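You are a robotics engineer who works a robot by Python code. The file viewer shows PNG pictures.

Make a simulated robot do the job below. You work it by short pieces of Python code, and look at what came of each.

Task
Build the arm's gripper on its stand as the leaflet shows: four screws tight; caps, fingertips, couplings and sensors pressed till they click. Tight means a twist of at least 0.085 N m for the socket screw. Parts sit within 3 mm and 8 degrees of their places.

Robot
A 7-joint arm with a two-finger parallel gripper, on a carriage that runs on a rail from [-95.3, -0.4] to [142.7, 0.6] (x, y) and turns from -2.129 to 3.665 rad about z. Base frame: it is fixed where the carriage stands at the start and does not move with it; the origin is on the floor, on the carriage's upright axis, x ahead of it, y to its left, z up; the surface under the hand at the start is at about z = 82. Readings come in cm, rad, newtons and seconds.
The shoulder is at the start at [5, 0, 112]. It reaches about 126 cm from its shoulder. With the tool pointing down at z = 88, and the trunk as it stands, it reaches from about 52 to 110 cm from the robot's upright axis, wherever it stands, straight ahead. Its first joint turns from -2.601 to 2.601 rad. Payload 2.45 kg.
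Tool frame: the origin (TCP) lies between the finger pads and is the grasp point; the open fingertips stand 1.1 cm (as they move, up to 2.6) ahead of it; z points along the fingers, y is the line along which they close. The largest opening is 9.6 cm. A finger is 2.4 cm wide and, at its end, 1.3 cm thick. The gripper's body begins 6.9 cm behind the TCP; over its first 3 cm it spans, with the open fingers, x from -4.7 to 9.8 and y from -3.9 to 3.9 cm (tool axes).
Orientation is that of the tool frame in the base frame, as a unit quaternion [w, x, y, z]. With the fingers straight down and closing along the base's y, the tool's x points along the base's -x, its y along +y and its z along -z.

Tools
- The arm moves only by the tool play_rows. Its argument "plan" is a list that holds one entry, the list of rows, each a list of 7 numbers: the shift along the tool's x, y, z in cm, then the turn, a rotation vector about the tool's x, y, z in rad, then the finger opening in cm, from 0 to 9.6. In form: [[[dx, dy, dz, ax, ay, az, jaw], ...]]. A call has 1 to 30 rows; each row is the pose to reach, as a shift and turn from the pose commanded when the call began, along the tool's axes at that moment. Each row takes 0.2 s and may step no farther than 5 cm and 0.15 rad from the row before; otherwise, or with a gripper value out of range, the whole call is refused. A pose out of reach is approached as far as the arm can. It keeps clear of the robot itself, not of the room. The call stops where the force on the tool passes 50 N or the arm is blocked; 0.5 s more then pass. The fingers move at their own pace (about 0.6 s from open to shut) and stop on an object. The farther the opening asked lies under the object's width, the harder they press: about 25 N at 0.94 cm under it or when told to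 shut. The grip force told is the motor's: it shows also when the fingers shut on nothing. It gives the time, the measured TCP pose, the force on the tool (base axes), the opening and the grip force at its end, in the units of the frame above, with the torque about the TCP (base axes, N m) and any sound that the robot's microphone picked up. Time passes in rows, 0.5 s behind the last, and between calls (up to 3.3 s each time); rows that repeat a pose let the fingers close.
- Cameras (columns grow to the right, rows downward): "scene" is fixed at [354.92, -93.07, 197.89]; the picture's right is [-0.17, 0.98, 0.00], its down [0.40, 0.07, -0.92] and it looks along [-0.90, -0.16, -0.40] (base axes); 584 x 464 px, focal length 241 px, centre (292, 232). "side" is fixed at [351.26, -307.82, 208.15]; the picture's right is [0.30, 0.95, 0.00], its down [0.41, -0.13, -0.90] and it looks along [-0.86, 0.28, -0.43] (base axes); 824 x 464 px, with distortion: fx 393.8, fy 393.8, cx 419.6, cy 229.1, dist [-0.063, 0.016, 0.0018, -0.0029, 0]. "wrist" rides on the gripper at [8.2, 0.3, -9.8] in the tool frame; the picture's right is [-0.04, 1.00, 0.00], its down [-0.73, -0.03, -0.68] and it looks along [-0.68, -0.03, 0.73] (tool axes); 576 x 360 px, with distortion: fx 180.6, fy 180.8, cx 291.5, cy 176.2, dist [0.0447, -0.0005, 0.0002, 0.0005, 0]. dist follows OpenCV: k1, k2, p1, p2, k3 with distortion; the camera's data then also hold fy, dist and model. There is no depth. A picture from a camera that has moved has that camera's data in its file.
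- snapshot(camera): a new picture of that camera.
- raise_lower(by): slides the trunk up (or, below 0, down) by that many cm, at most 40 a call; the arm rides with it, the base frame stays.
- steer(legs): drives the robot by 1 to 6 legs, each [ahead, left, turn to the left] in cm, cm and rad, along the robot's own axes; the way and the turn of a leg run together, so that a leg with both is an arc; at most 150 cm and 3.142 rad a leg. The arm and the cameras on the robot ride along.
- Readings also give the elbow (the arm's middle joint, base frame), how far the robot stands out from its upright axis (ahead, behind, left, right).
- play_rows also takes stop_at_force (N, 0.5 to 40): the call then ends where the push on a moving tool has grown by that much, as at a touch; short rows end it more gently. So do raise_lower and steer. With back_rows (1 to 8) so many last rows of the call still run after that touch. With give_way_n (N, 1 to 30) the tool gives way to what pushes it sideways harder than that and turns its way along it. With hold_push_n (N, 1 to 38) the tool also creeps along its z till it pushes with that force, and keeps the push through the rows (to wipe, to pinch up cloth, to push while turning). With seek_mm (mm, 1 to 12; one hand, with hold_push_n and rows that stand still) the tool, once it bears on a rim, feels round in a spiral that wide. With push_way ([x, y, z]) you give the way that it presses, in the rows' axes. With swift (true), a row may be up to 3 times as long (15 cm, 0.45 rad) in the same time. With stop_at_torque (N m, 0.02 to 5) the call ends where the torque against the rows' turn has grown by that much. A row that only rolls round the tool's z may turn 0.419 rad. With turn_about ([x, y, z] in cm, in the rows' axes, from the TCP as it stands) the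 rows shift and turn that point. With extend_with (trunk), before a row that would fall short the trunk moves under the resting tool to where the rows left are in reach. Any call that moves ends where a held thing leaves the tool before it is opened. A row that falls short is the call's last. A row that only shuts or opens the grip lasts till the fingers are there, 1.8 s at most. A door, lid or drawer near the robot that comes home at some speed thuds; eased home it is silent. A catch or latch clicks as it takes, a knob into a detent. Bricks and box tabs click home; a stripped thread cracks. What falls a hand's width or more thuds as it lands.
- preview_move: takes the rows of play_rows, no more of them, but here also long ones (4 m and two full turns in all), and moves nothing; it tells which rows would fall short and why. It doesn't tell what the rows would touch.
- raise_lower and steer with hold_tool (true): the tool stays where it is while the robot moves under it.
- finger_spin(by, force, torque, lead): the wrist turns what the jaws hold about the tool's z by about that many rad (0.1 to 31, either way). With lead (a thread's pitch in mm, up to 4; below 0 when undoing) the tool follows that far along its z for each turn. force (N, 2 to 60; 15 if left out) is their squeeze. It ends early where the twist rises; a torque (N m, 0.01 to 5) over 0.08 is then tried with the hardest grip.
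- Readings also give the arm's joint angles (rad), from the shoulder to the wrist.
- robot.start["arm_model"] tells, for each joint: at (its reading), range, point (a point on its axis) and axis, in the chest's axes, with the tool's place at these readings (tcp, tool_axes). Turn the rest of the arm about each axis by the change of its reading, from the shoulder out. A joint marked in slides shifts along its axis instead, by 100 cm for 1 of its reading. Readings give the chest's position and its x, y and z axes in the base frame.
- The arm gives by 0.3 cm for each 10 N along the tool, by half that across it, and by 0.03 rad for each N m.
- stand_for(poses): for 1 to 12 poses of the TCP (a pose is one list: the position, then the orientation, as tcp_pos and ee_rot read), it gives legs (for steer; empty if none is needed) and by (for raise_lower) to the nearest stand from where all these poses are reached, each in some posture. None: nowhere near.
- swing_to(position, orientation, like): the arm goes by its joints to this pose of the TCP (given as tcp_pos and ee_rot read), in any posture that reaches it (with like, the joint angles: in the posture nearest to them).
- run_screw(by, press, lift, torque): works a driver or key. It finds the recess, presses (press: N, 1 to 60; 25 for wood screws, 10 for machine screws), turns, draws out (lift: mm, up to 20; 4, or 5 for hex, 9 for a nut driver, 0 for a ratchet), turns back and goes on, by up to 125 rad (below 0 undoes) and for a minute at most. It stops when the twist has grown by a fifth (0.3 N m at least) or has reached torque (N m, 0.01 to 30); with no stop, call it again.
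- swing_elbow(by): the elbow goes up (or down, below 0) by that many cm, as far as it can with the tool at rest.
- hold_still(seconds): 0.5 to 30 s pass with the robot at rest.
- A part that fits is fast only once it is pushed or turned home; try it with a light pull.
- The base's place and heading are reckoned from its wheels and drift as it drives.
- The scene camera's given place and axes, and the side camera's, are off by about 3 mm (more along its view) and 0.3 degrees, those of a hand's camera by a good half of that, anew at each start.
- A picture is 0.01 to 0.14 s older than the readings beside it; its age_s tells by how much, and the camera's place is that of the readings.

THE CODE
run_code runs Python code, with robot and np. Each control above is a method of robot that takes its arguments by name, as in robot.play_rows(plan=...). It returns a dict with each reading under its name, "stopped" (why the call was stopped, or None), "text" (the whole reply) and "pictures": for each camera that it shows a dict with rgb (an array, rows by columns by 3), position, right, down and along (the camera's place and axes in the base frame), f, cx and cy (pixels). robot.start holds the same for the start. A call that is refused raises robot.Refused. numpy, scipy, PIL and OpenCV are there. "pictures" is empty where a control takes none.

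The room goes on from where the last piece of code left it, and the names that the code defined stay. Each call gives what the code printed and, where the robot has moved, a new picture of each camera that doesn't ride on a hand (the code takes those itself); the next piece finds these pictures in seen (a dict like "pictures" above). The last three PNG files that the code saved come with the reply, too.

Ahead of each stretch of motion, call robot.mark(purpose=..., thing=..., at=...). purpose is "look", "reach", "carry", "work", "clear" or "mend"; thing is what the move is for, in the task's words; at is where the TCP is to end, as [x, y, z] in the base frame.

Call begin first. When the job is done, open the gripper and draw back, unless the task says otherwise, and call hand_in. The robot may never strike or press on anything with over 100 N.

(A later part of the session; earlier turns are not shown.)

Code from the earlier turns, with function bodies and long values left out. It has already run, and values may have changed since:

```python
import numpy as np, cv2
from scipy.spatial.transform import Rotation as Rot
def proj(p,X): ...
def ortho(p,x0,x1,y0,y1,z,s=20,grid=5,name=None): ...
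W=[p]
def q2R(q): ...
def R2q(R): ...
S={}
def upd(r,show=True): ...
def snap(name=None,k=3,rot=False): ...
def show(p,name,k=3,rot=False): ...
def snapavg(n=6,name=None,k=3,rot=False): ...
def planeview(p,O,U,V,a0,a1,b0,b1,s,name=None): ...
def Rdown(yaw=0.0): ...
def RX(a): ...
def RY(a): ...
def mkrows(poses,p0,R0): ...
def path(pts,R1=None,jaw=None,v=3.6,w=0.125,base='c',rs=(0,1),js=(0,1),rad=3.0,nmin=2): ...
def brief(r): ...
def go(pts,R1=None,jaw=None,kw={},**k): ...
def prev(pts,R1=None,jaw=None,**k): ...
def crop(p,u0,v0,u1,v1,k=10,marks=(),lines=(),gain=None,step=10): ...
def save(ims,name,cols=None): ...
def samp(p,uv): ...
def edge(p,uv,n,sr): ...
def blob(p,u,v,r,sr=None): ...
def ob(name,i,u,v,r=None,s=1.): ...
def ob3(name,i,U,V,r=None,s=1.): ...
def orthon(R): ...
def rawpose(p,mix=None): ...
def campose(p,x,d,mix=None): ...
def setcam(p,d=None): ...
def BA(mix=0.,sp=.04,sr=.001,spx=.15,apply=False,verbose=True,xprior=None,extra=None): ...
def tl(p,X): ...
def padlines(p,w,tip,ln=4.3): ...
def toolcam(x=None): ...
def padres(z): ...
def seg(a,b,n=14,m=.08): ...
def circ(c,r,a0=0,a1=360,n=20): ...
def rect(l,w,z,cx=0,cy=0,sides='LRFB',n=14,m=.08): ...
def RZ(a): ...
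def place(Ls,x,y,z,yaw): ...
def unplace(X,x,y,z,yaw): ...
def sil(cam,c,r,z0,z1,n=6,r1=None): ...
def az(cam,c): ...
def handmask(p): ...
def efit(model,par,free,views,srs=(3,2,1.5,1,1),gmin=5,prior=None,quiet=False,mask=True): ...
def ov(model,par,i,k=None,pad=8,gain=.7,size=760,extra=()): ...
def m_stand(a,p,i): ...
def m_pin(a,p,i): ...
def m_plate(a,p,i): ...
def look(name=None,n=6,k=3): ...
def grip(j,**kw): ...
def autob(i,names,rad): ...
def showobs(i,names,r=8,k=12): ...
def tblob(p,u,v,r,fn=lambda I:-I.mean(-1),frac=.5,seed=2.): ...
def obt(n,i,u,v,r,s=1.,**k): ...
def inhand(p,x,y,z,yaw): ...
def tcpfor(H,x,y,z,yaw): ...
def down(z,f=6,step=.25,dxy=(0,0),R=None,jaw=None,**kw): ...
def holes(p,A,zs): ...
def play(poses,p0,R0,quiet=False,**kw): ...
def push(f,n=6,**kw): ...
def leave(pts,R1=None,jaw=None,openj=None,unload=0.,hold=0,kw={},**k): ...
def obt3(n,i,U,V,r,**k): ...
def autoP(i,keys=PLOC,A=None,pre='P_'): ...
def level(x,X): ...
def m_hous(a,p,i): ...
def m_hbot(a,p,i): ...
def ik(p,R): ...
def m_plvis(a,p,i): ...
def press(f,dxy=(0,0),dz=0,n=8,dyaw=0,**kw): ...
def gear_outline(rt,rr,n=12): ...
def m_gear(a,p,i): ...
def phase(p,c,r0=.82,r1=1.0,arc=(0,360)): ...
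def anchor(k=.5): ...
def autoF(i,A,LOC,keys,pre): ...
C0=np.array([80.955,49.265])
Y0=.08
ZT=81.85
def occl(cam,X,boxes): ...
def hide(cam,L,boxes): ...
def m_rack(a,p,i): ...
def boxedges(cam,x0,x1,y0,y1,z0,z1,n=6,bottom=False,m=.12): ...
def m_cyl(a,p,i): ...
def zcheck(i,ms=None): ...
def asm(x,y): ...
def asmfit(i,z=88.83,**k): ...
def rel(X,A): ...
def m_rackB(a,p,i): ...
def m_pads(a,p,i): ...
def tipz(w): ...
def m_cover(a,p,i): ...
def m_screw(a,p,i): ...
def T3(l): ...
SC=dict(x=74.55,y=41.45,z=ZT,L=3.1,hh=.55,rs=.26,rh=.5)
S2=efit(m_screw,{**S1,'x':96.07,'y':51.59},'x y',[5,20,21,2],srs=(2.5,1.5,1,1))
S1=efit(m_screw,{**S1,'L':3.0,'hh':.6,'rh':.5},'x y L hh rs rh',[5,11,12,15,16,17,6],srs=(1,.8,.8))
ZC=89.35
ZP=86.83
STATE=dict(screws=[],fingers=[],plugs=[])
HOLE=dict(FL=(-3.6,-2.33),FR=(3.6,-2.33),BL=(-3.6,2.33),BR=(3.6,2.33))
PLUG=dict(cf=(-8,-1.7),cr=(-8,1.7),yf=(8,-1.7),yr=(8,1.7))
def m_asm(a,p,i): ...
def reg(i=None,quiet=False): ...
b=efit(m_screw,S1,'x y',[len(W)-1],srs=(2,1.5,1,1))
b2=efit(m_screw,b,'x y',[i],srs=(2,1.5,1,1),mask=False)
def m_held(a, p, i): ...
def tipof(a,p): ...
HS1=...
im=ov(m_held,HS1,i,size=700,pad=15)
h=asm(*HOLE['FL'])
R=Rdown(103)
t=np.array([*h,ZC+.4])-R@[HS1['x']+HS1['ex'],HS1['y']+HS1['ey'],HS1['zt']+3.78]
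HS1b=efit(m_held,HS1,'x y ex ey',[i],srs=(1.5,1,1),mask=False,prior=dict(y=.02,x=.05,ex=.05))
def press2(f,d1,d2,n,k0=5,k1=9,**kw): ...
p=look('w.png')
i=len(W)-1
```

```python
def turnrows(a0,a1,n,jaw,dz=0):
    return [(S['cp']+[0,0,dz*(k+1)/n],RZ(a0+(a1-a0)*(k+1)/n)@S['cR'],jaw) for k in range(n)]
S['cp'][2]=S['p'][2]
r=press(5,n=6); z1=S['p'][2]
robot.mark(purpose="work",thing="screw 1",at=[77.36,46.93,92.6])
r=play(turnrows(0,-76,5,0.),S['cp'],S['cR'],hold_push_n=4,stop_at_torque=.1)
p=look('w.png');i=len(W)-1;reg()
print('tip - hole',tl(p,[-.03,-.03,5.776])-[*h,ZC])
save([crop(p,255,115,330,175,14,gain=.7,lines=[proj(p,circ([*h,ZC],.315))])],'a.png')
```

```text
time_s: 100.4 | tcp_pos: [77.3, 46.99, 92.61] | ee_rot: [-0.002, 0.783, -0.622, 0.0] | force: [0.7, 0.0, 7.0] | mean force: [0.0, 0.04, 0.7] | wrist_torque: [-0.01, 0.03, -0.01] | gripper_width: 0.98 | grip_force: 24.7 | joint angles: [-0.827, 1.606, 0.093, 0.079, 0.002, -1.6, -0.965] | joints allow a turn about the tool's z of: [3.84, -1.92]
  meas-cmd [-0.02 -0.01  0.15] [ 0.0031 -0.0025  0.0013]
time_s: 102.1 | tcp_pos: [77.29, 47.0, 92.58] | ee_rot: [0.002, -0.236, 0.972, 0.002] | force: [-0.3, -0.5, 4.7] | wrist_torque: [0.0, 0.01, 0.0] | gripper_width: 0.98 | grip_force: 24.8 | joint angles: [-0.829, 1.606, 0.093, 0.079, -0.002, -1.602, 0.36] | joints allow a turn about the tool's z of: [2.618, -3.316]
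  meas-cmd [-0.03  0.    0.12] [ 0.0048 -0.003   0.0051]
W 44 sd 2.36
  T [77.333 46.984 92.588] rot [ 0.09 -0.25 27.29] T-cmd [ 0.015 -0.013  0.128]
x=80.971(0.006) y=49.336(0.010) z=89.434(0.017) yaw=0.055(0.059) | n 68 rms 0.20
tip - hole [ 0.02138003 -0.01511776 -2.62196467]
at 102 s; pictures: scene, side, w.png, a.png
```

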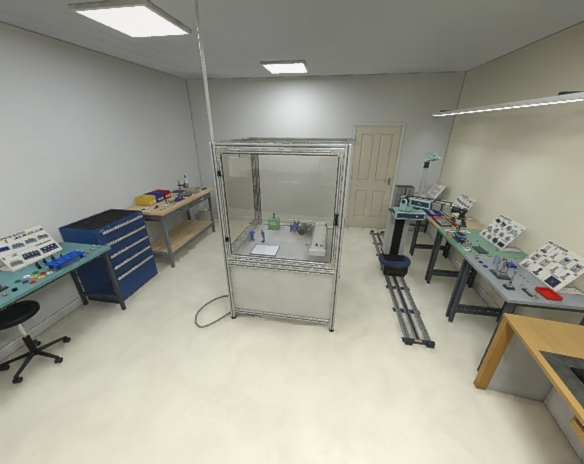

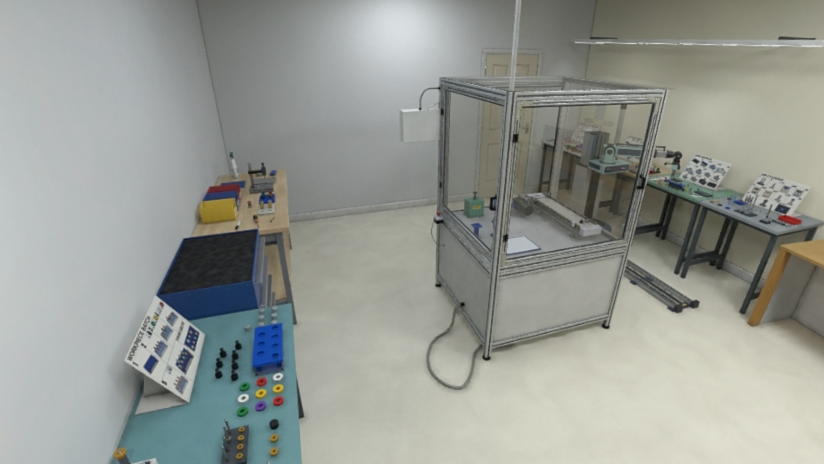

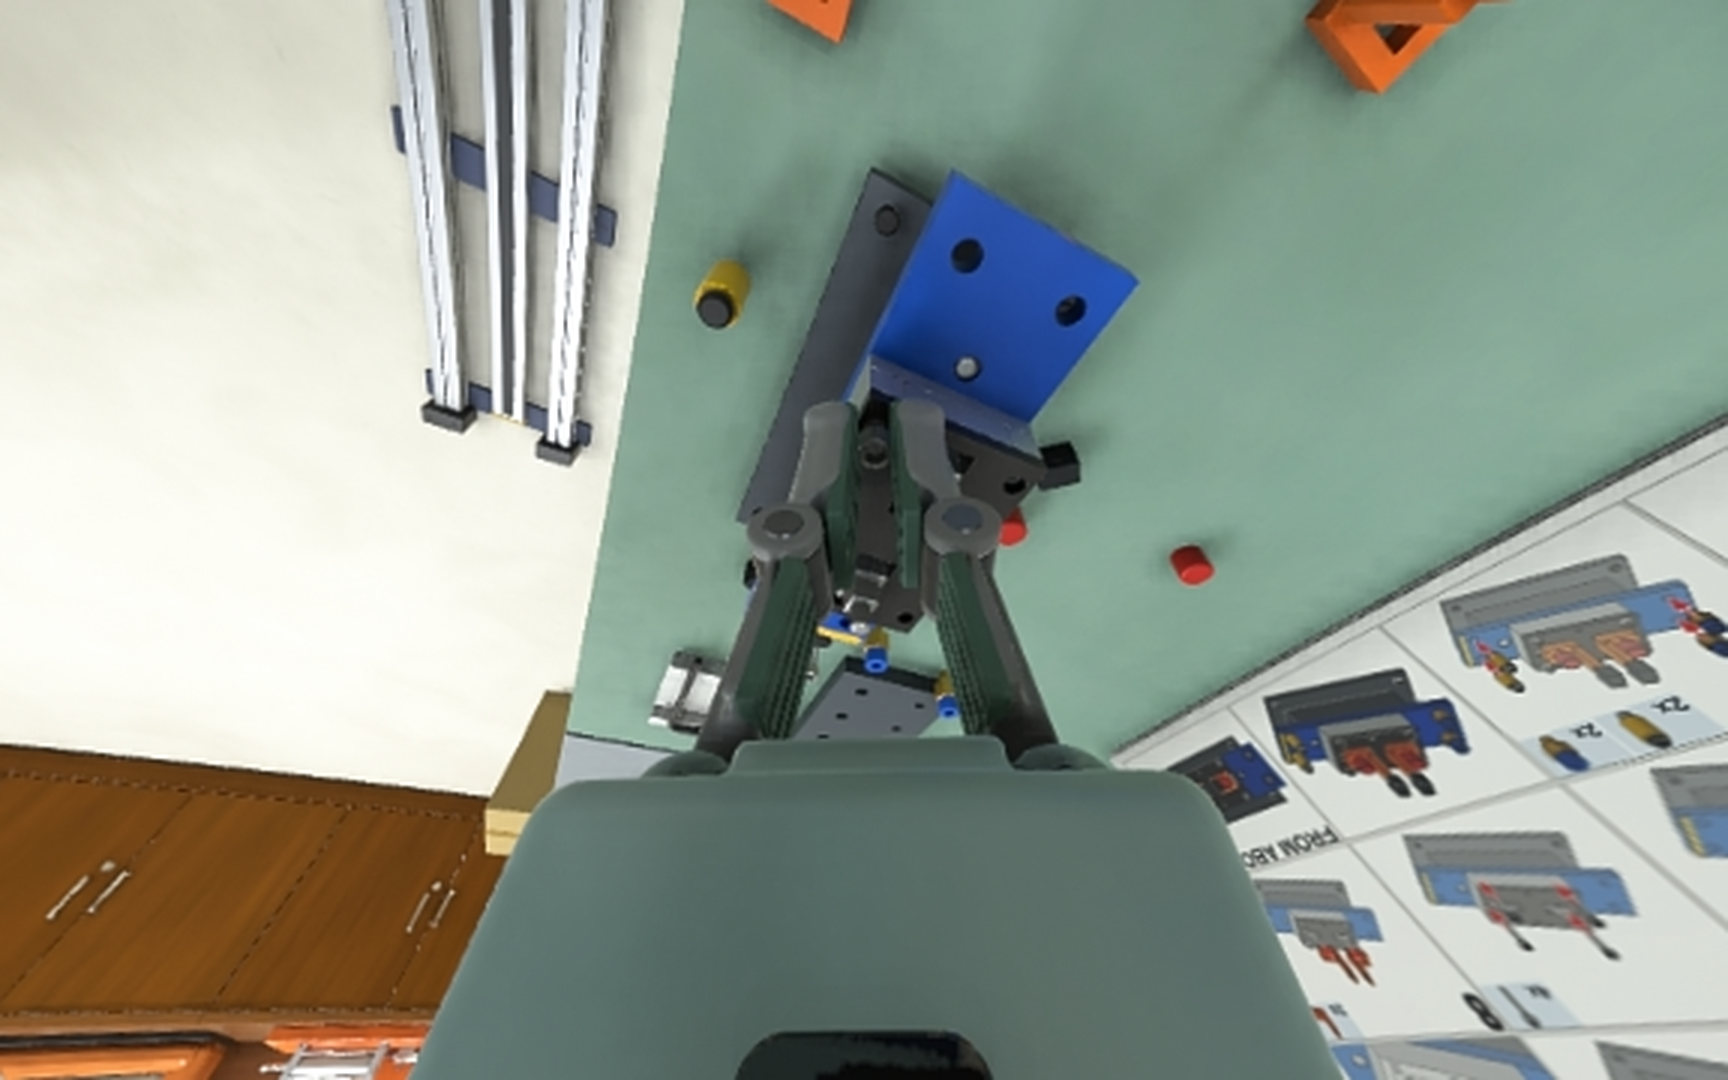

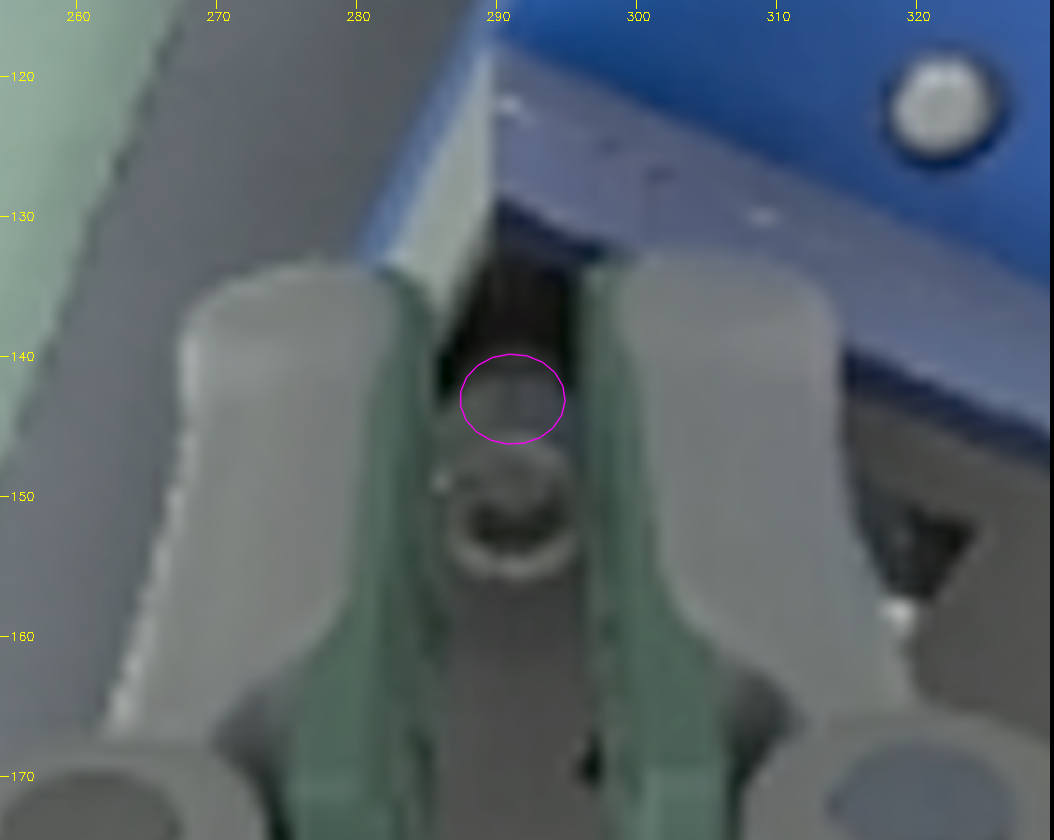

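```python
def quietlook(n=4):
    ps=[robot.snapshot(camera="wrist")['pictures']['wrist'] for i in range(n)]
    p=dict(ps[-1]); p['rgb']=np.clip(np.mean([q['rgb'].astype(float) for q in ps],0)+.5,0,255).astype(np.uint8)
    p['tcp']=S['p'].copy(); p['Rt']=S['R'].copy(); p['w']=S['w']; W.append(p); setcam(p); S['p']=p['T'].copy(); S['R']=p['TR'].copy(); reg(quiet=True); return p
def yawof(R): return np.degrees(Rot.from_matrix(R@Rdown(0).T).as_euler('zyx')[0])
def m_head(a,p,i):
    c=[a['x'],a['y']];A=az(p['position'],c);z=ZC+a['g']
    return [circ([*c,z+.56],.48,A-80,A+80,14)]+sil(p['position'],c,.49,z,z+.56,4)+[circ([*c,z],.49,A+100,A+260,14)]
SCR={}
def stroke(key,y0,y1,jaw=0.1,tq=.07,n=4,ztip=.28,dzf=.07):
    st=SCR.setdefault(key,dict(n=0,g=.6,off=np.zeros(3),log=[]));h=asm(*HOLE[key])
    p0,R0=S['cp'].copy(),S['cR'].copy();ya=yawof(R0)
    tgt=np.array([*h,ZC+ztip+2.56])-st['off']
    rows=[(p0,R0,1.55)]+[(p0+(tgt-p0)*min(1,(k+1)/3),RZ((y0-ya)*f)@R0,1.55) for k,f in enumerate((.2,.5,.8,1))]
    r=play(rows,p0,R0,quiet=True); assert not r['stopped'],r['text']
    p=quietlook();e=p['T']-S['cp'];st['off']+=.5*(e-st['off'])
    b=efit(m_head,dict(x=h[0],y=h[1],g=st['g']),'g',[len(W)-1],srs=(1.5,1,1),mask=False,quiet=True,gmin=3);st['g']=b['g']
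    p0,R0=S['cp'].copy(),S['cR'].copy();fs=(.2,.5,.8,1) if n==4 else np.arange(1,n+1)/n
    r=play([(p0,R0,jaw)]+[(p0-[0,0,dzf*f],RZ((y1-y0)*f)@R0,jaw) for f in fs],p0,R0,quiet=True,stop_at_torque=tq)
    st['n']+=1;st['log'].append((st['n'],b['g'],len(W)-1))
    print(st['n'],'W',len(W)-1,'gap %.2f'%b['g'],'off',(p['T']-[*h,ZC+2.56]).round(2),'yaw %.0f'%yawof(S['R']),'F',r['force'],'Tq',r['wrist_torque'],'w',r['gripper_width'],r['grip_force'],'t',r['time_s'],r['stopped'] or '',[l for l in r['text'].split('\n') if 'sound' in l or 'hear' in l])
    return r
S['cp']=S['p']-[0,0,.12]
for k in range(4):
    r=stroke('FL',103,27)
    if r['stopped']: break
save([ov(m_head,dict(x=h[0],y=h[1],g=g),i,size=380,pad=8) for n,g,i in SCR['FL']['log']],'a.png')
```

```text
1 W 45 gap 0.52 off [0.01 0.01 0.33] yaw 27 F [-1.1, 0.0, 4.4] Tq [0.0, 0.03, 0.0] w 0.95 25.3 t 106.3  []
2 W 46 gap 0.49 off [-0.04 -0.15  0.28] yaw 27 F [-2.8, -0.6, 0.1] Tq [0.08, 0.0, 0.02] w 0.94 25.2 t 110.5  []
3 W 47 gap 0.52 off [0.02 0.07 0.3 ] yaw 27 F [2.8, 2.2, 2.6] Tq [0.01, -0.03, 0.04] w 0.98 25.5 t 114.3  []
4 W 48 gap 0.48 off [-0.08 -0.02  0.28] yaw 58 F [-0.4, -0.1, 0.0] Tq [0.0, 0.04, 0.01] w 0.96 24.9 t 118.4 stopped in row 5: the torque grew by the amount asked; the commanded pose is now the measured one []
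at 118 s; pictures: scene, side, a.png
```

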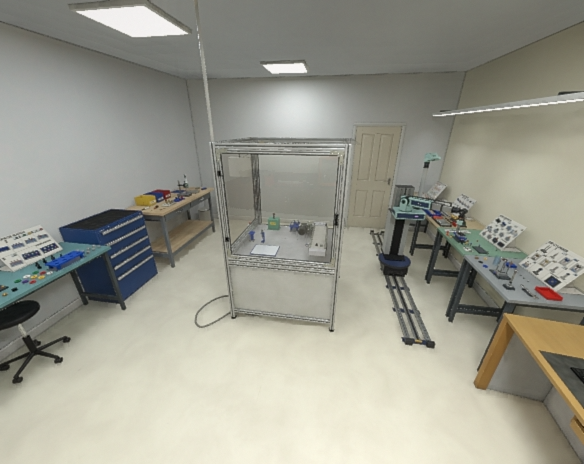

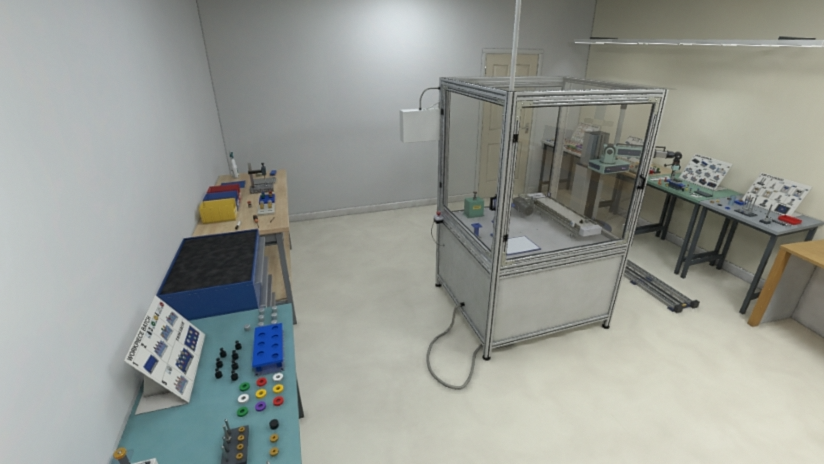

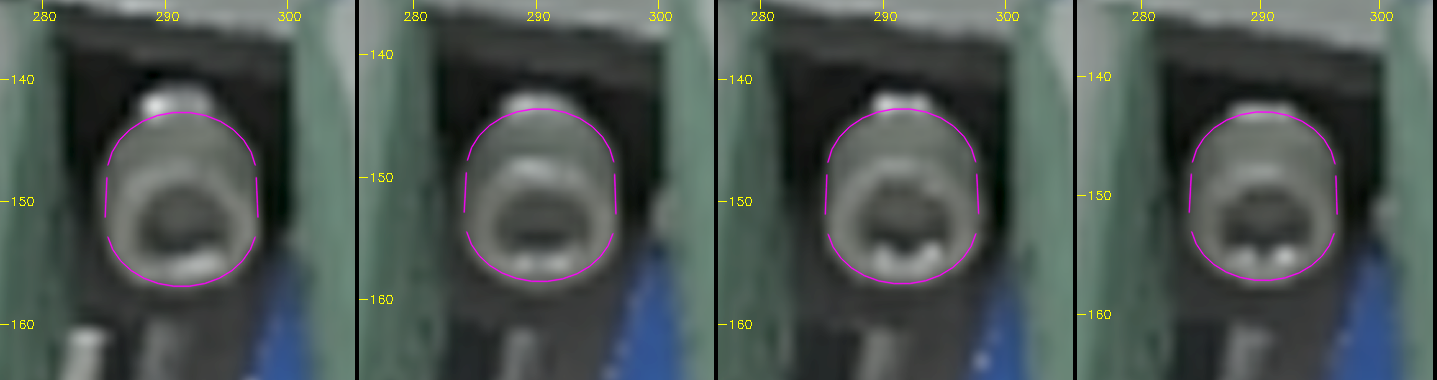

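```python
def rundown(key,y0,y1,m=3,jaw=.45,ztip=.3,dzf=.05,first_closed=False):
    # m strokes; starts anywhere, ends open and swung back, ready for the next stroke
    st=SCR.setdefault(key,dict(n=0,g=.55,off=np.zeros(3),log=[]));h=asm(*HOLE[key])
    p0,R0=S['cp'].copy(),S['cR'].copy();ya=yawof(R0);tgt=np.array([*h,ZC+ztip+2.56])-st['off'];rows=[]
    Rz=lambda y:RZ(y-ya)@R0
    def back(p,y):
        return [(p,Rz(y),1.55)]+[(p+(tgt-p)*f,Rz(y+(y0-y)*f),1.55) for f in(.3,.6,.9,1)]
    q=p0
    if S['jaw']<1.2: rows+=back(p0,ya);q=tgt
    for k in range(m):
        e=q-[0,0,dzf]
        rows+=[(q,Rz(y0),jaw)]+[(q+(e-q)*f,Rz(y0+(y1-y0)*f),jaw) for f in(.25,.55,.85,1)]+back(e,y1);q=tgt
    assert len(rows)<=30
    r=play(rows,p0,R0,quiet=True); assert not r['stopped'],r['text']
    p=quietlook();e=p['T']-S['cp'];st['off']+=.5*(e-st['off'])
    b=efit(m_head,dict(x=h[0],y=h[1],g=max(0,st['g']-.0211*m)),'g',[len(W)-1],srs=(1.5,1,1),mask=False,quiet=True,gmin=3);st['g']=b['g']
    st['n']+=m;st['log'].append((st['n'],b['g'],len(W)-1))
    print(st['n'],'W',len(W)-1,'gap %.2f'%b['g'],'off',(p['T']-[*h,ZC+2.56]).round(2),'yaw %.0f'%yawof(S['R']),'t',r['time_s'],[l for l in r['text'].split('\n') if l.split(':')[0] not in KNOWN])
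    return r
KNOWN=['time_s','tcp_pos','ee_rot','force','mean force','wrist_torque','gripper_width','grip_force','joint angles',"joints allow a turn about the tool's z of",'elbow','trunk travel left (down, up)','robot x, y, heading','stands out','chest position','chest axes']
def heads(key,last=5):
    h=asm(*HOLE[key]);save([ov(m_head,dict(x=h[0],y=h[1],g=g),i,size=330,pad=8) for n,g,i in SCR[key]['log'][-last:]],'a.png')
S['cp']=S['p'].copy();S['cR']=S['R'].copy();SCR['FL']['off']*=0
rundown('FL',103,27,2)
for k in range(3): rundown('FL',103,27,3)
heads('FL')
```

```text
6 W 49 gap 0.39 off [-0.05 -0.02  0.38] yaw 105 t 126.0 []
9 W 50 gap 0.40 off [-0.03 -0.01  0.3 ] yaw 105 t 135.1 []
12 W 51 gap 0.31 off [-0.05  0.    0.29] yaw 104 t 144.1 []
15 W 52 gap 0.27 off [0.   0.01 0.3 ] yaw 105 t 153.0 []
at 153 s; pictures: scene, side, a.png
```

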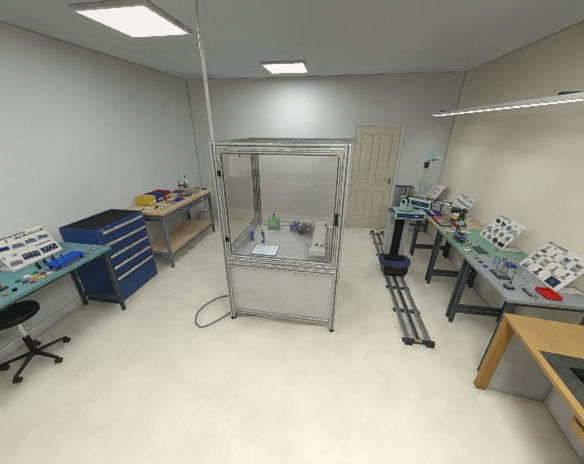

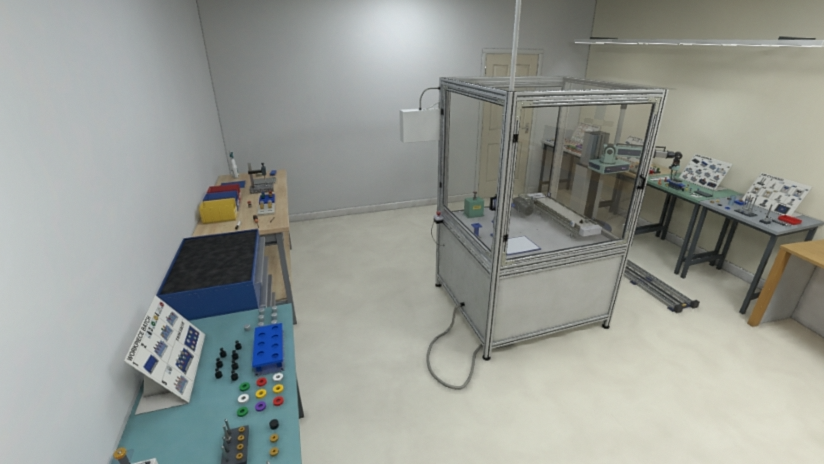

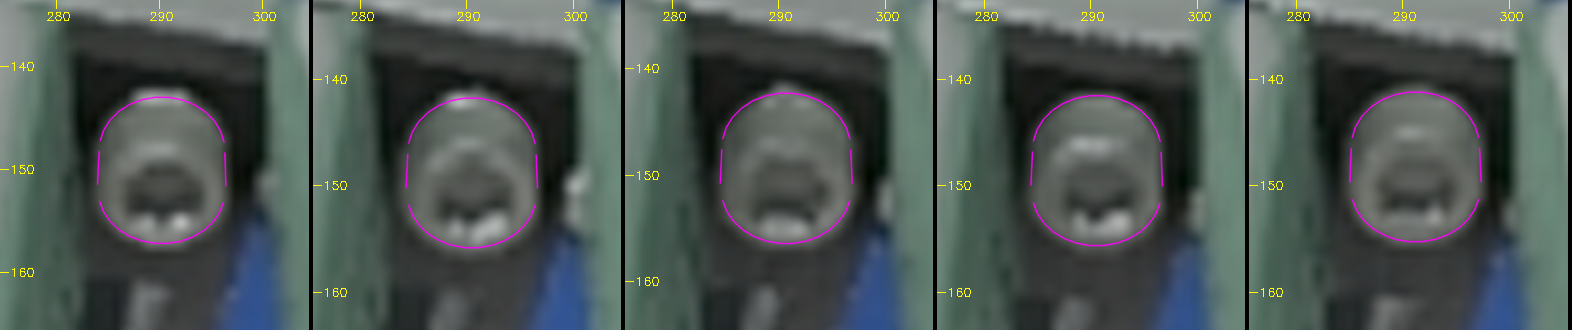

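```python
S['cR']=S['R'].copy()
_r=rundown
def rundown(key,y0,y1,m=3,**k):
    return _r(key,y0,y1,m,**k)
for k in range(3): rundown('FL',103,27,3)
heads('FL')
```

```text
18 W 53 gap 0.18 off [-0.   -0.07  0.27] yaw 103 t 161.3 []
21 W 54 gap 0.15 off [-0.01 -0.02  0.27] yaw 103 t 171.1 []
24 W 55 gap 0.09 off [-0.05 -0.02  0.29] yaw 103 t 179.7 []
at 180 s; pictures: scene, side, a.png
```

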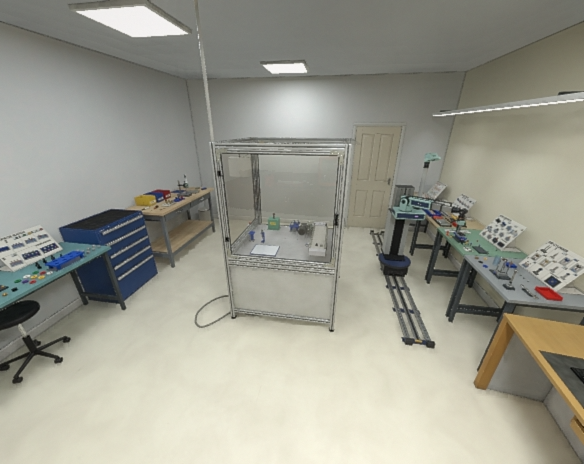

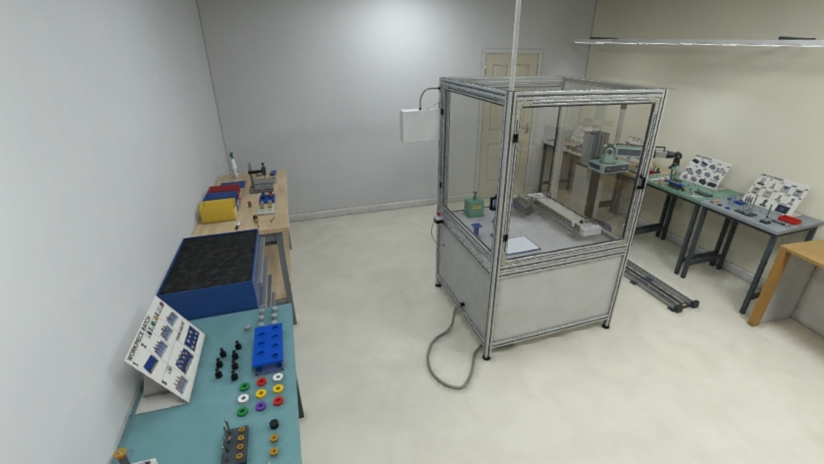

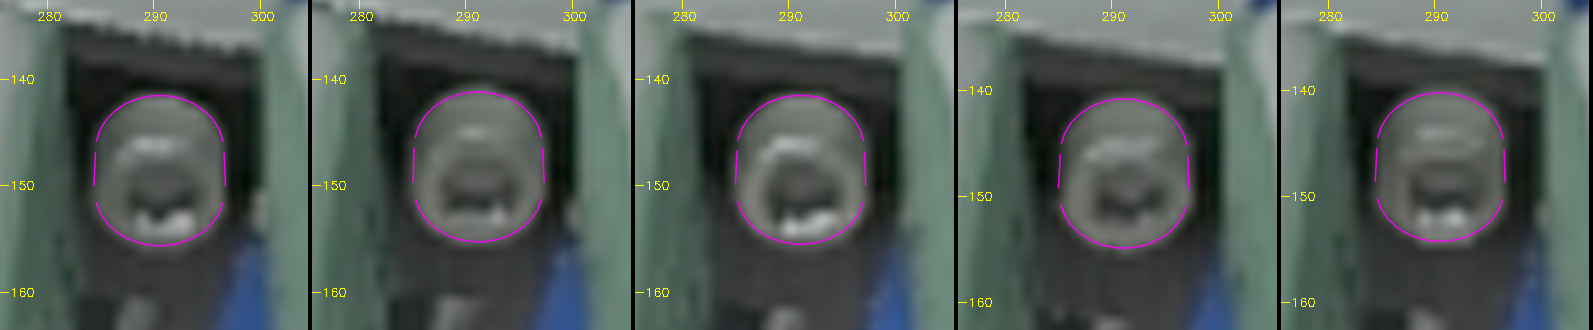

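```python
def onestroke(key,y0,y1,jaw=.45,ztip=.27,fs=(.25,.55,.85,1),**kw):
    st=SCR[key];h=asm(*HOLE[key]);p0,R0=S['cp'].copy(),S['cR'].copy();ya=yawof(R0);tgt=np.array([*h,ZC+ztip+2.56])-st['off'];Rz=lambda y:RZ(y-ya)@R0
    if S['jaw']<1.2:
        r=play([(p0,R0,1.55)]+[(p0+(tgt-p0)*f,Rz(ya+(y0-ya)*f),1.55) for f in(.3,.6,.9,1)],p0,R0,quiet=True);assert not r['stopped'],r['text']
        p=quietlook();st['off']+=.5*(p['T']-S['cp']-st['off'])
        b=efit(m_head,dict(x=h[0],y=h[1],g=st['g']),'g',[len(W)-1],srs=(1.5,1,1),mask=False,quiet=True,gmin=3);st['g']=b['g'];st['log'].append((st['n'],b['g'],len(W)-1))
        print('   gap %.2f'%b['g'],'off',(p['T']-[*h,ZC+2.56]).round(2))
    p0,R0=S['cp'].copy(),S['cR'].copy();ya=yawof(R0)
    r=play([(p0,R0,jaw)]+[(p0-[0,0,.03*f],RZ((y1-ya)*f)@R0,jaw) for f in fs],p0,R0,quiet=True,**kw);st['n']+=1
    if r['stopped']: S['cp']=S['p']-st['off'];S['cR']=S['R'].copy()
    print(st['n'],'yaw %.1f'%yawof(S['R']),'F',r['force'],'Tq',r['wrist_torque'],'w',r['gripper_width'],r['grip_force'],'t',r['time_s'],r['stopped'] or '',[l for l in r['text'].split('\n') if l.split(':')[0] not in KNOWN and not l.startswith('stopped')])
    return r
for k in range(8):
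    r=onestroke('FL',103,27)
    if r['stopped'] or r['wrist_torque'][2]>.055: break
heads('FL')
```

```text
25 yaw 26.9 F [-0.1, 0.3, 3.0] Tq [-0.04, -0.03, 0.05] w 0.93 11.1 t 181.8  []
   gap 0.07 off [0.09 0.04 0.31]
26 yaw 26.9 F [-0.7, -0.8, 5.8] Tq [-0.05, 0.01, 0.08] w 0.87 11.3 t 185.8  []
at 186 s; pictures: scene, side, a.png
```

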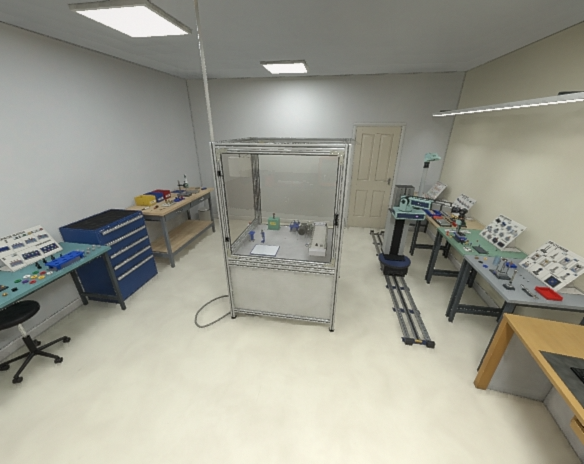

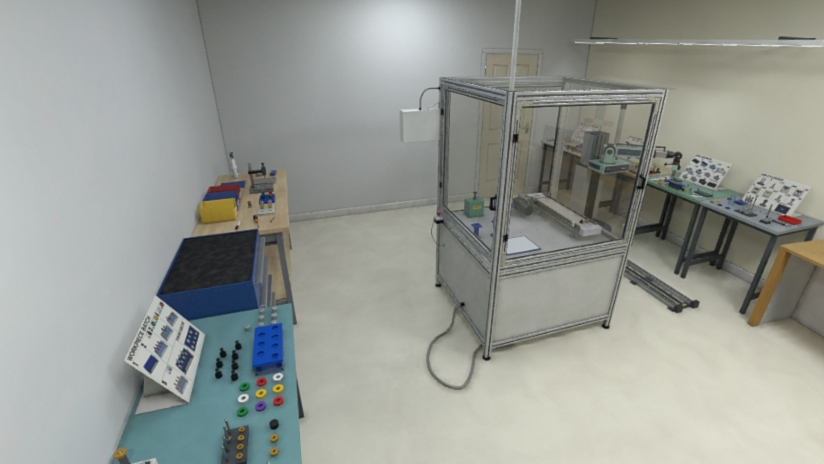

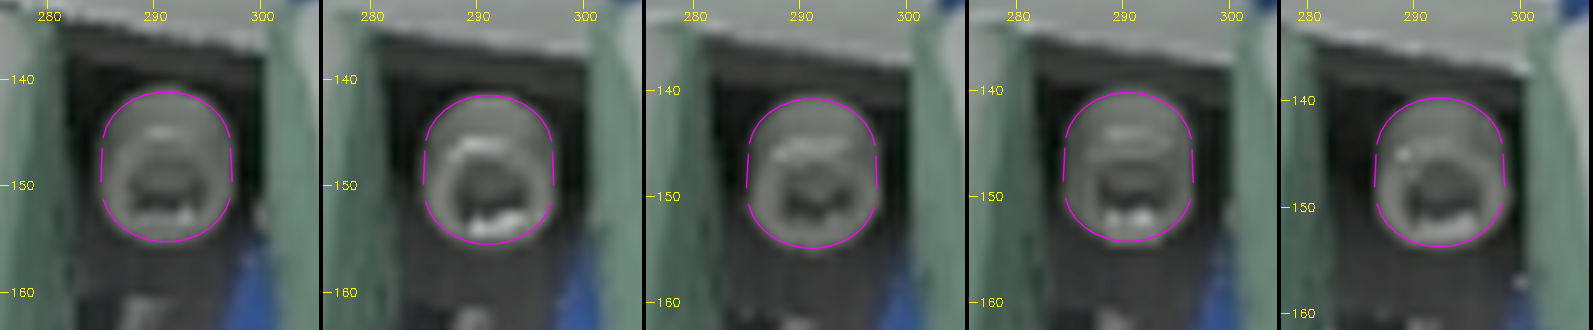

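```python
r=robot.hold_still(seconds=1.0);upd(r,False);print(r['wrist_torque'],r['mean force'] if 'mean force' in r else r['force'])
r=onestroke('FL',103,30,jaw=0.,fs=np.arange(1,13)/12,stop_at_torque=.14)
```

```text
[-0.02, -0.02, 0.04] [-0.22, -0.33, 5.07]
   gap 0.04 off [ 0.05 -0.    0.29]
27 yaw 84.9 F [0.3, -0.1, 0.7] Tq [-0.01, 0.03, -0.09] w 0.88 25.1 t 190.9 stopped in row 6: the torque grew by the amount asked; the commanded pose is now the measured one []
at 191 s; pictures: scene, side
```

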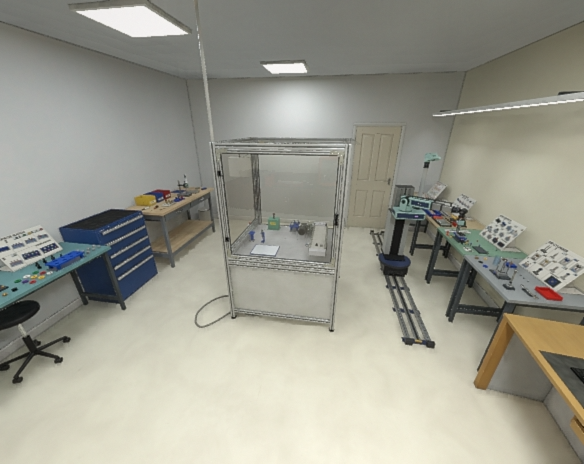

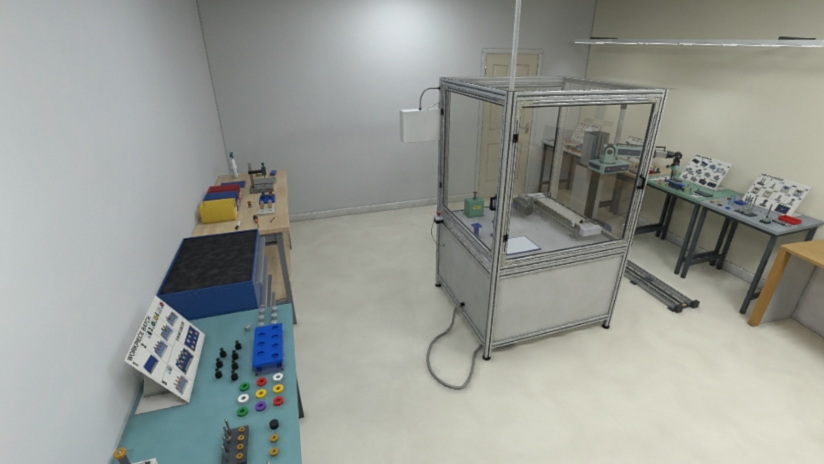

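```python
def twist(deg,n=4,hold=2):
    p0,R0=S['cp'].copy(),S['cR'].copy()
    r=play([(p0,RZ(-deg*min(1,(k+1)/n))@R0,0.) for k in range(n+hold)],p0,R0,quiet=True)
    print('yaw %.1f'%yawof(S['R']),'F',r['force'],'Tq',r['wrist_torque'],'w',r['gripper_width'],r['grip_force'],r['stopped'] or '',[l for l in r['text'].split('\n') if l.split(':')[0] not in KNOWN]);return r
r=twist(14,4,0)
p=quietlook();save([crop(p,255,115,330,175,14,gain=.6)],'a.png')
```

```text
yaw 72.2 F [0.1, 0.1, 0.0] Tq [0.01, -0.04, 0.13] w 0.92 25.2  []
at 192 s; pictures: scene, side, a.png
```

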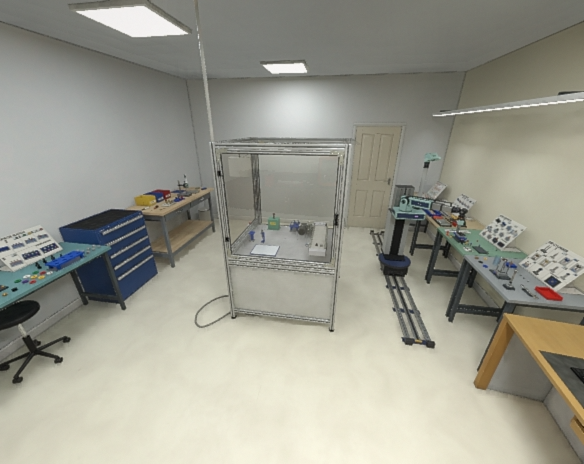

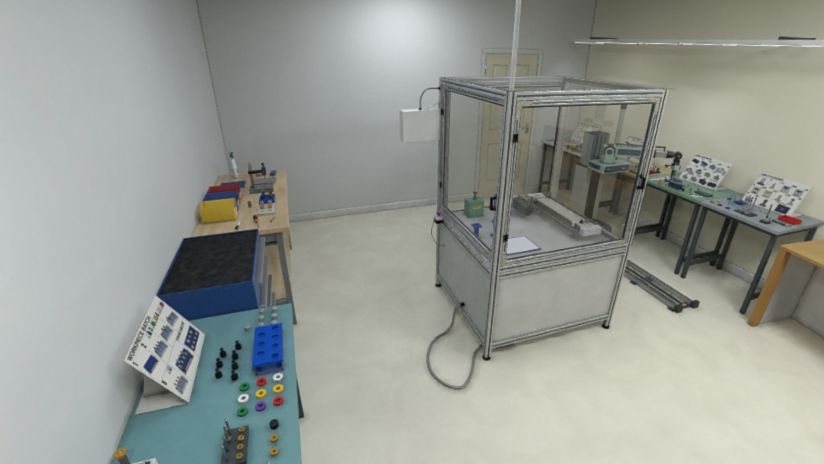

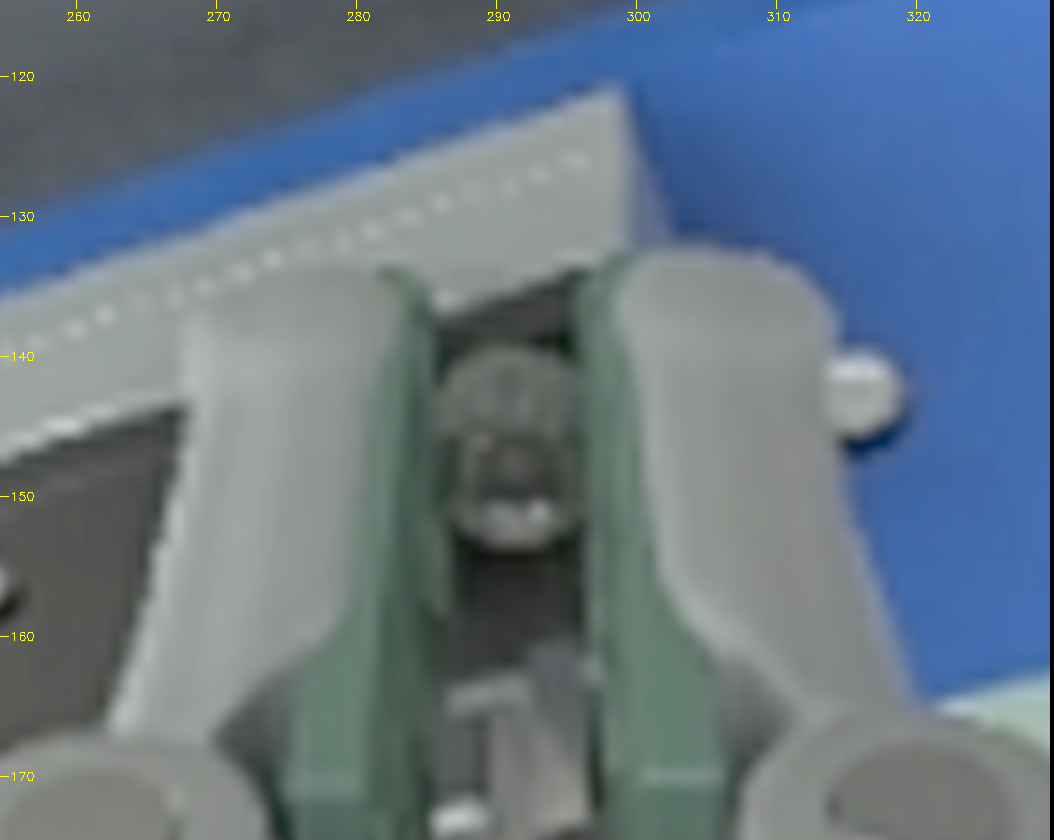

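```python
def tqmean(n=3):
    v=[]
    for k in range(n):
        r=robot.hold_still(seconds=.5);upd(r,False);v.append(r['wrist_torque'][2])
    print('twist at rest',v,round(np.mean(v),3));return np.mean(v)
tqmean(3)
def m_plug(a,p,i):
    c=[a['x'],a['y']];cam=p['position'];A=az(cam,c);z=a['z'];L=[]
    L+=sil(cam,c,a['r1'],z+a['h0'],z+a['h1'],8)+[circ([*c,z+a['h0']],a['r1'],A+100,A+260,10)]+[circ([*c,z+a['h2']],a['r2'],A-80,A+80,10)]+sil(cam,c,a['r0'],z,z+a['h0']*.5,3)+[circ([*c,z],a['r0'],A+115,A+245,5)]
    return L
print('sensor1',T3([(11,553,340),(42,888,157),(39,868,496),(20,989,40)]))
print('sensor2',T3([(20,539,423),(42,460,351),(5,848,548),(28,786,713)]))
print('coupl1',T3([(20,550,498),(5,918,562),(28,853,682),(42,459,425)]))
print('coupl2',T3([(20,552,605),(5,1028,593),(42,437,525),(16,1135,682)]))
```

```text
twist at rest [0.12, 0.07, 0.05] 0.08
sensor1 (array([77.95513516, 41.71253399, 85.15542304]), [[0.57, -0.39], [-0.07, 0.24], [-0.69, 0.33], [0.31, 0.24]])
sensor2 (array([92.96229951, 51.17886191, 85.01977562]), [[-0.6, -0.25], [-0.29, 0.45], [-0.01, -0.04], [-0.31, -0.38]])
coupl1 (array([94.44332564, 55.02050408, 84.65166969]), [[-0.3, 0.67], [-0.12, -0.67], [-0.29, -0.27], [-1.09, -0.09]])
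coupl2 (array([97.24509583, 61.58267855, 84.75581375]), [[-0.42, 0.34], [-0.21, -0.61], [-0.35, 0.28], [-0.03, -0.09]])
at 194 s; pictures: scene, side
```

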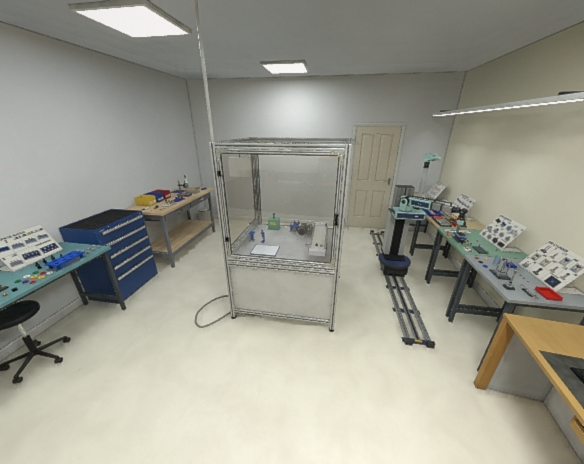

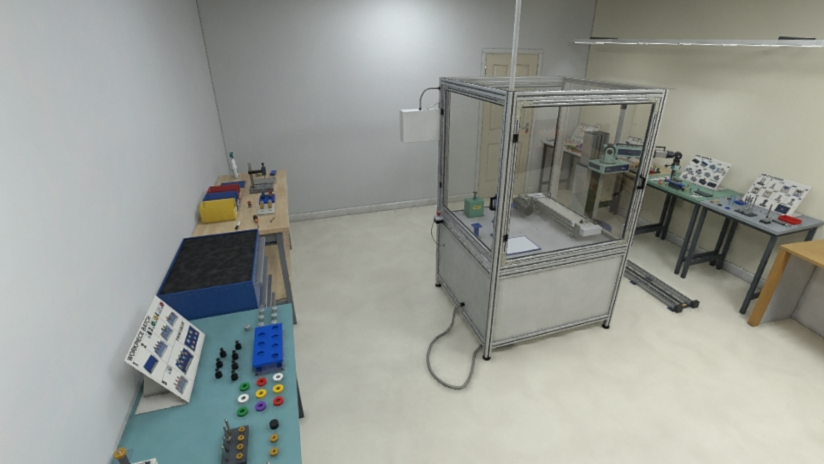

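```python
ims=[crop(W[-1],278,135,304,160,14,gain=.55)]
v=[]
for k in range(3):
    r=twist(11,2,0);v.append(r['wrist_torque'][2]);p=quietlook();ims.append(crop(p,278,135,304,160,14,gain=.55))
print(v);save(ims,'a.png')
```

```text
yaw 60.9 F [0.4, -0.4, 2.5] Tq [-0.01, -0.04, 0.13] w 1.0 25.1  []
yaw 49.7 F [1.5, 0.4, 3.6] Tq [-0.02, 0.0, 0.1] w 1.0 25.1  []
yaw 38.4 F [-0.6, 0.1, -0.3] Tq [-0.01, 0.02, 0.01] w 0.96 24.7  []
[0.13, 0.1, 0.01]
at 197 s; pictures: scene, side, a.png
```

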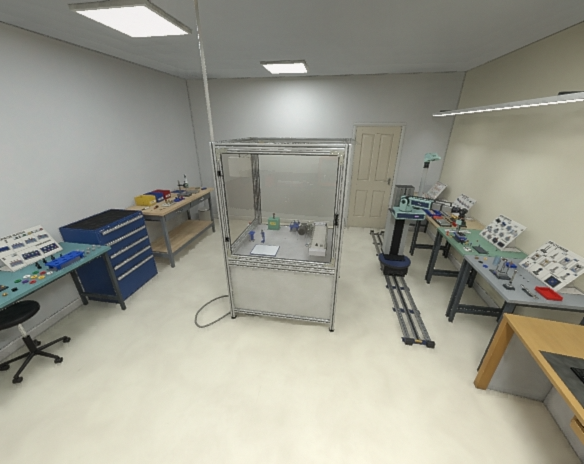

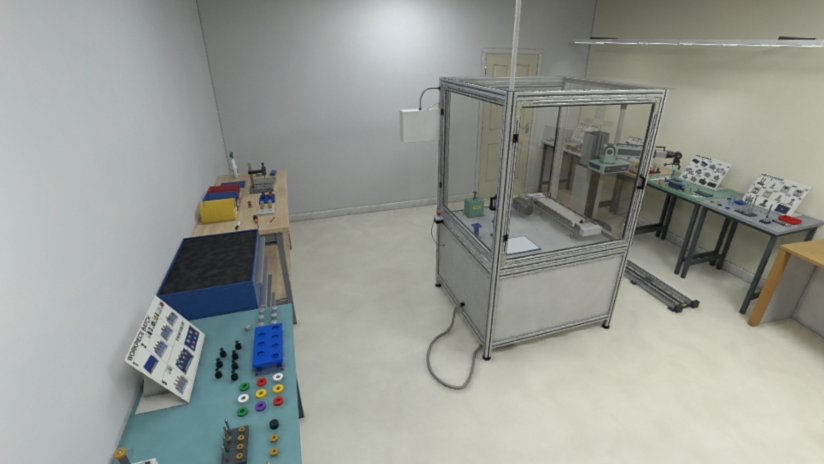

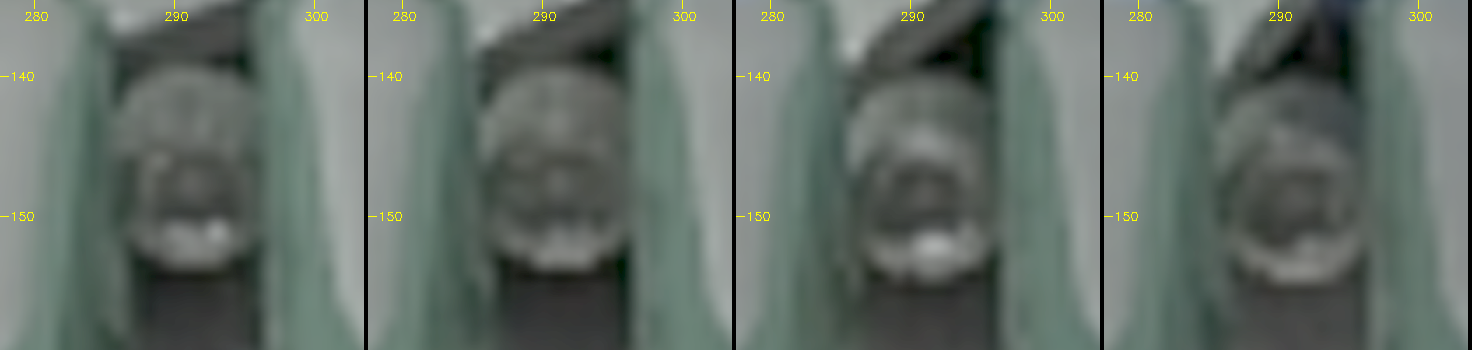

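```python
def gotoscrew(Sx,yaw,name,via=None,zup=95.0):
    q=S['cp'].copy()
    robot.mark(purpose="clear",thing="screw",at=[q[0],q[1],zup])
    leave([[q[0],q[1],zup]],openj=1.6,v=2.5)
    robot.mark(purpose="reach",thing=name,at=[Sx['x'],Sx['y'],87.6])
    quietlook();anchor(.5)
    d=np.array([Sx['x'],Sx['y']])-q[:2];d/=np.linalg.norm(d)
    go([[q[0]+d[0]*3,q[1]+d[1]*3,zup+.8],[Sx['x']-d[0]*1.5,Sx['y']-d[1]*1.5,94.6],[Sx['x'],Sx['y'],89.6]],Rdown(yaw),jaw=2.4,rad=3.5,rs=(0,.85),w=.145)
    p=look('w.png');i=len(W)-1
    b=efit(m_screw,Sx,'x y',[i],srs=(2.5,1.5,1,1));print('moved by',round(b['x']-Sx['x'],2),round(b['y']-Sx['y'],2))
    save([ov(m_screw,b,i,size=600,pad=15)],'a.png');return b
b=gotoscrew(S2,35,"screw 2")
```

```text
time_s: 198.2 | tcp_pos: [77.4, 46.88, 94.96] | ee_rot: [0.003, -0.329, 0.944, -0.002] | force: [0.1, 0.1, 0.0] | wrist_torque: [0.03, -0.02, 0.0] | gripper_width: 1.54 | grip_force: 0.2 | joint angles: [-0.829, 1.644, 0.086, 0.086, -0.007, -1.639, 0.164] | joints allow a turn about the tool's z of: [2.793, -3.142]
  meas-cmd [-0.03 -0.13 -0.04] [-0.0014 -0.001   0.0093]
time_s: 200.5 | tcp_pos: [96.25, 51.89, 89.56] | ee_rot: [-0.003, -0.305, 0.952, -0.002] | force: [0.8, 0.5, 0.4] | wrist_torque: [0.01, 0.0, -0.04] | gripper_width: 2.35 | grip_force: 0.1 | joint angles: [-0.693, 1.562, 0.171, 0.171, 0.002, -1.569, 0.08] | joints allow a turn about the tool's z of: [2.793, -2.967]
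  meas-cmd [ 0.21  0.2  -0.04] [-0.0056  0.0045  0.0092]
W 63 sd 3.61
  T [96.197 51.868 89.533] rot [-0.19  0.39 35.55] T-cmd [ 0.158  0.176 -0.067]
x=95.992(0.009) y=51.693(0.007) | n 36 rms 0.21
moved by -0.05 0.0
at 200 s; pictures: scene, side, w.png, a.png
```

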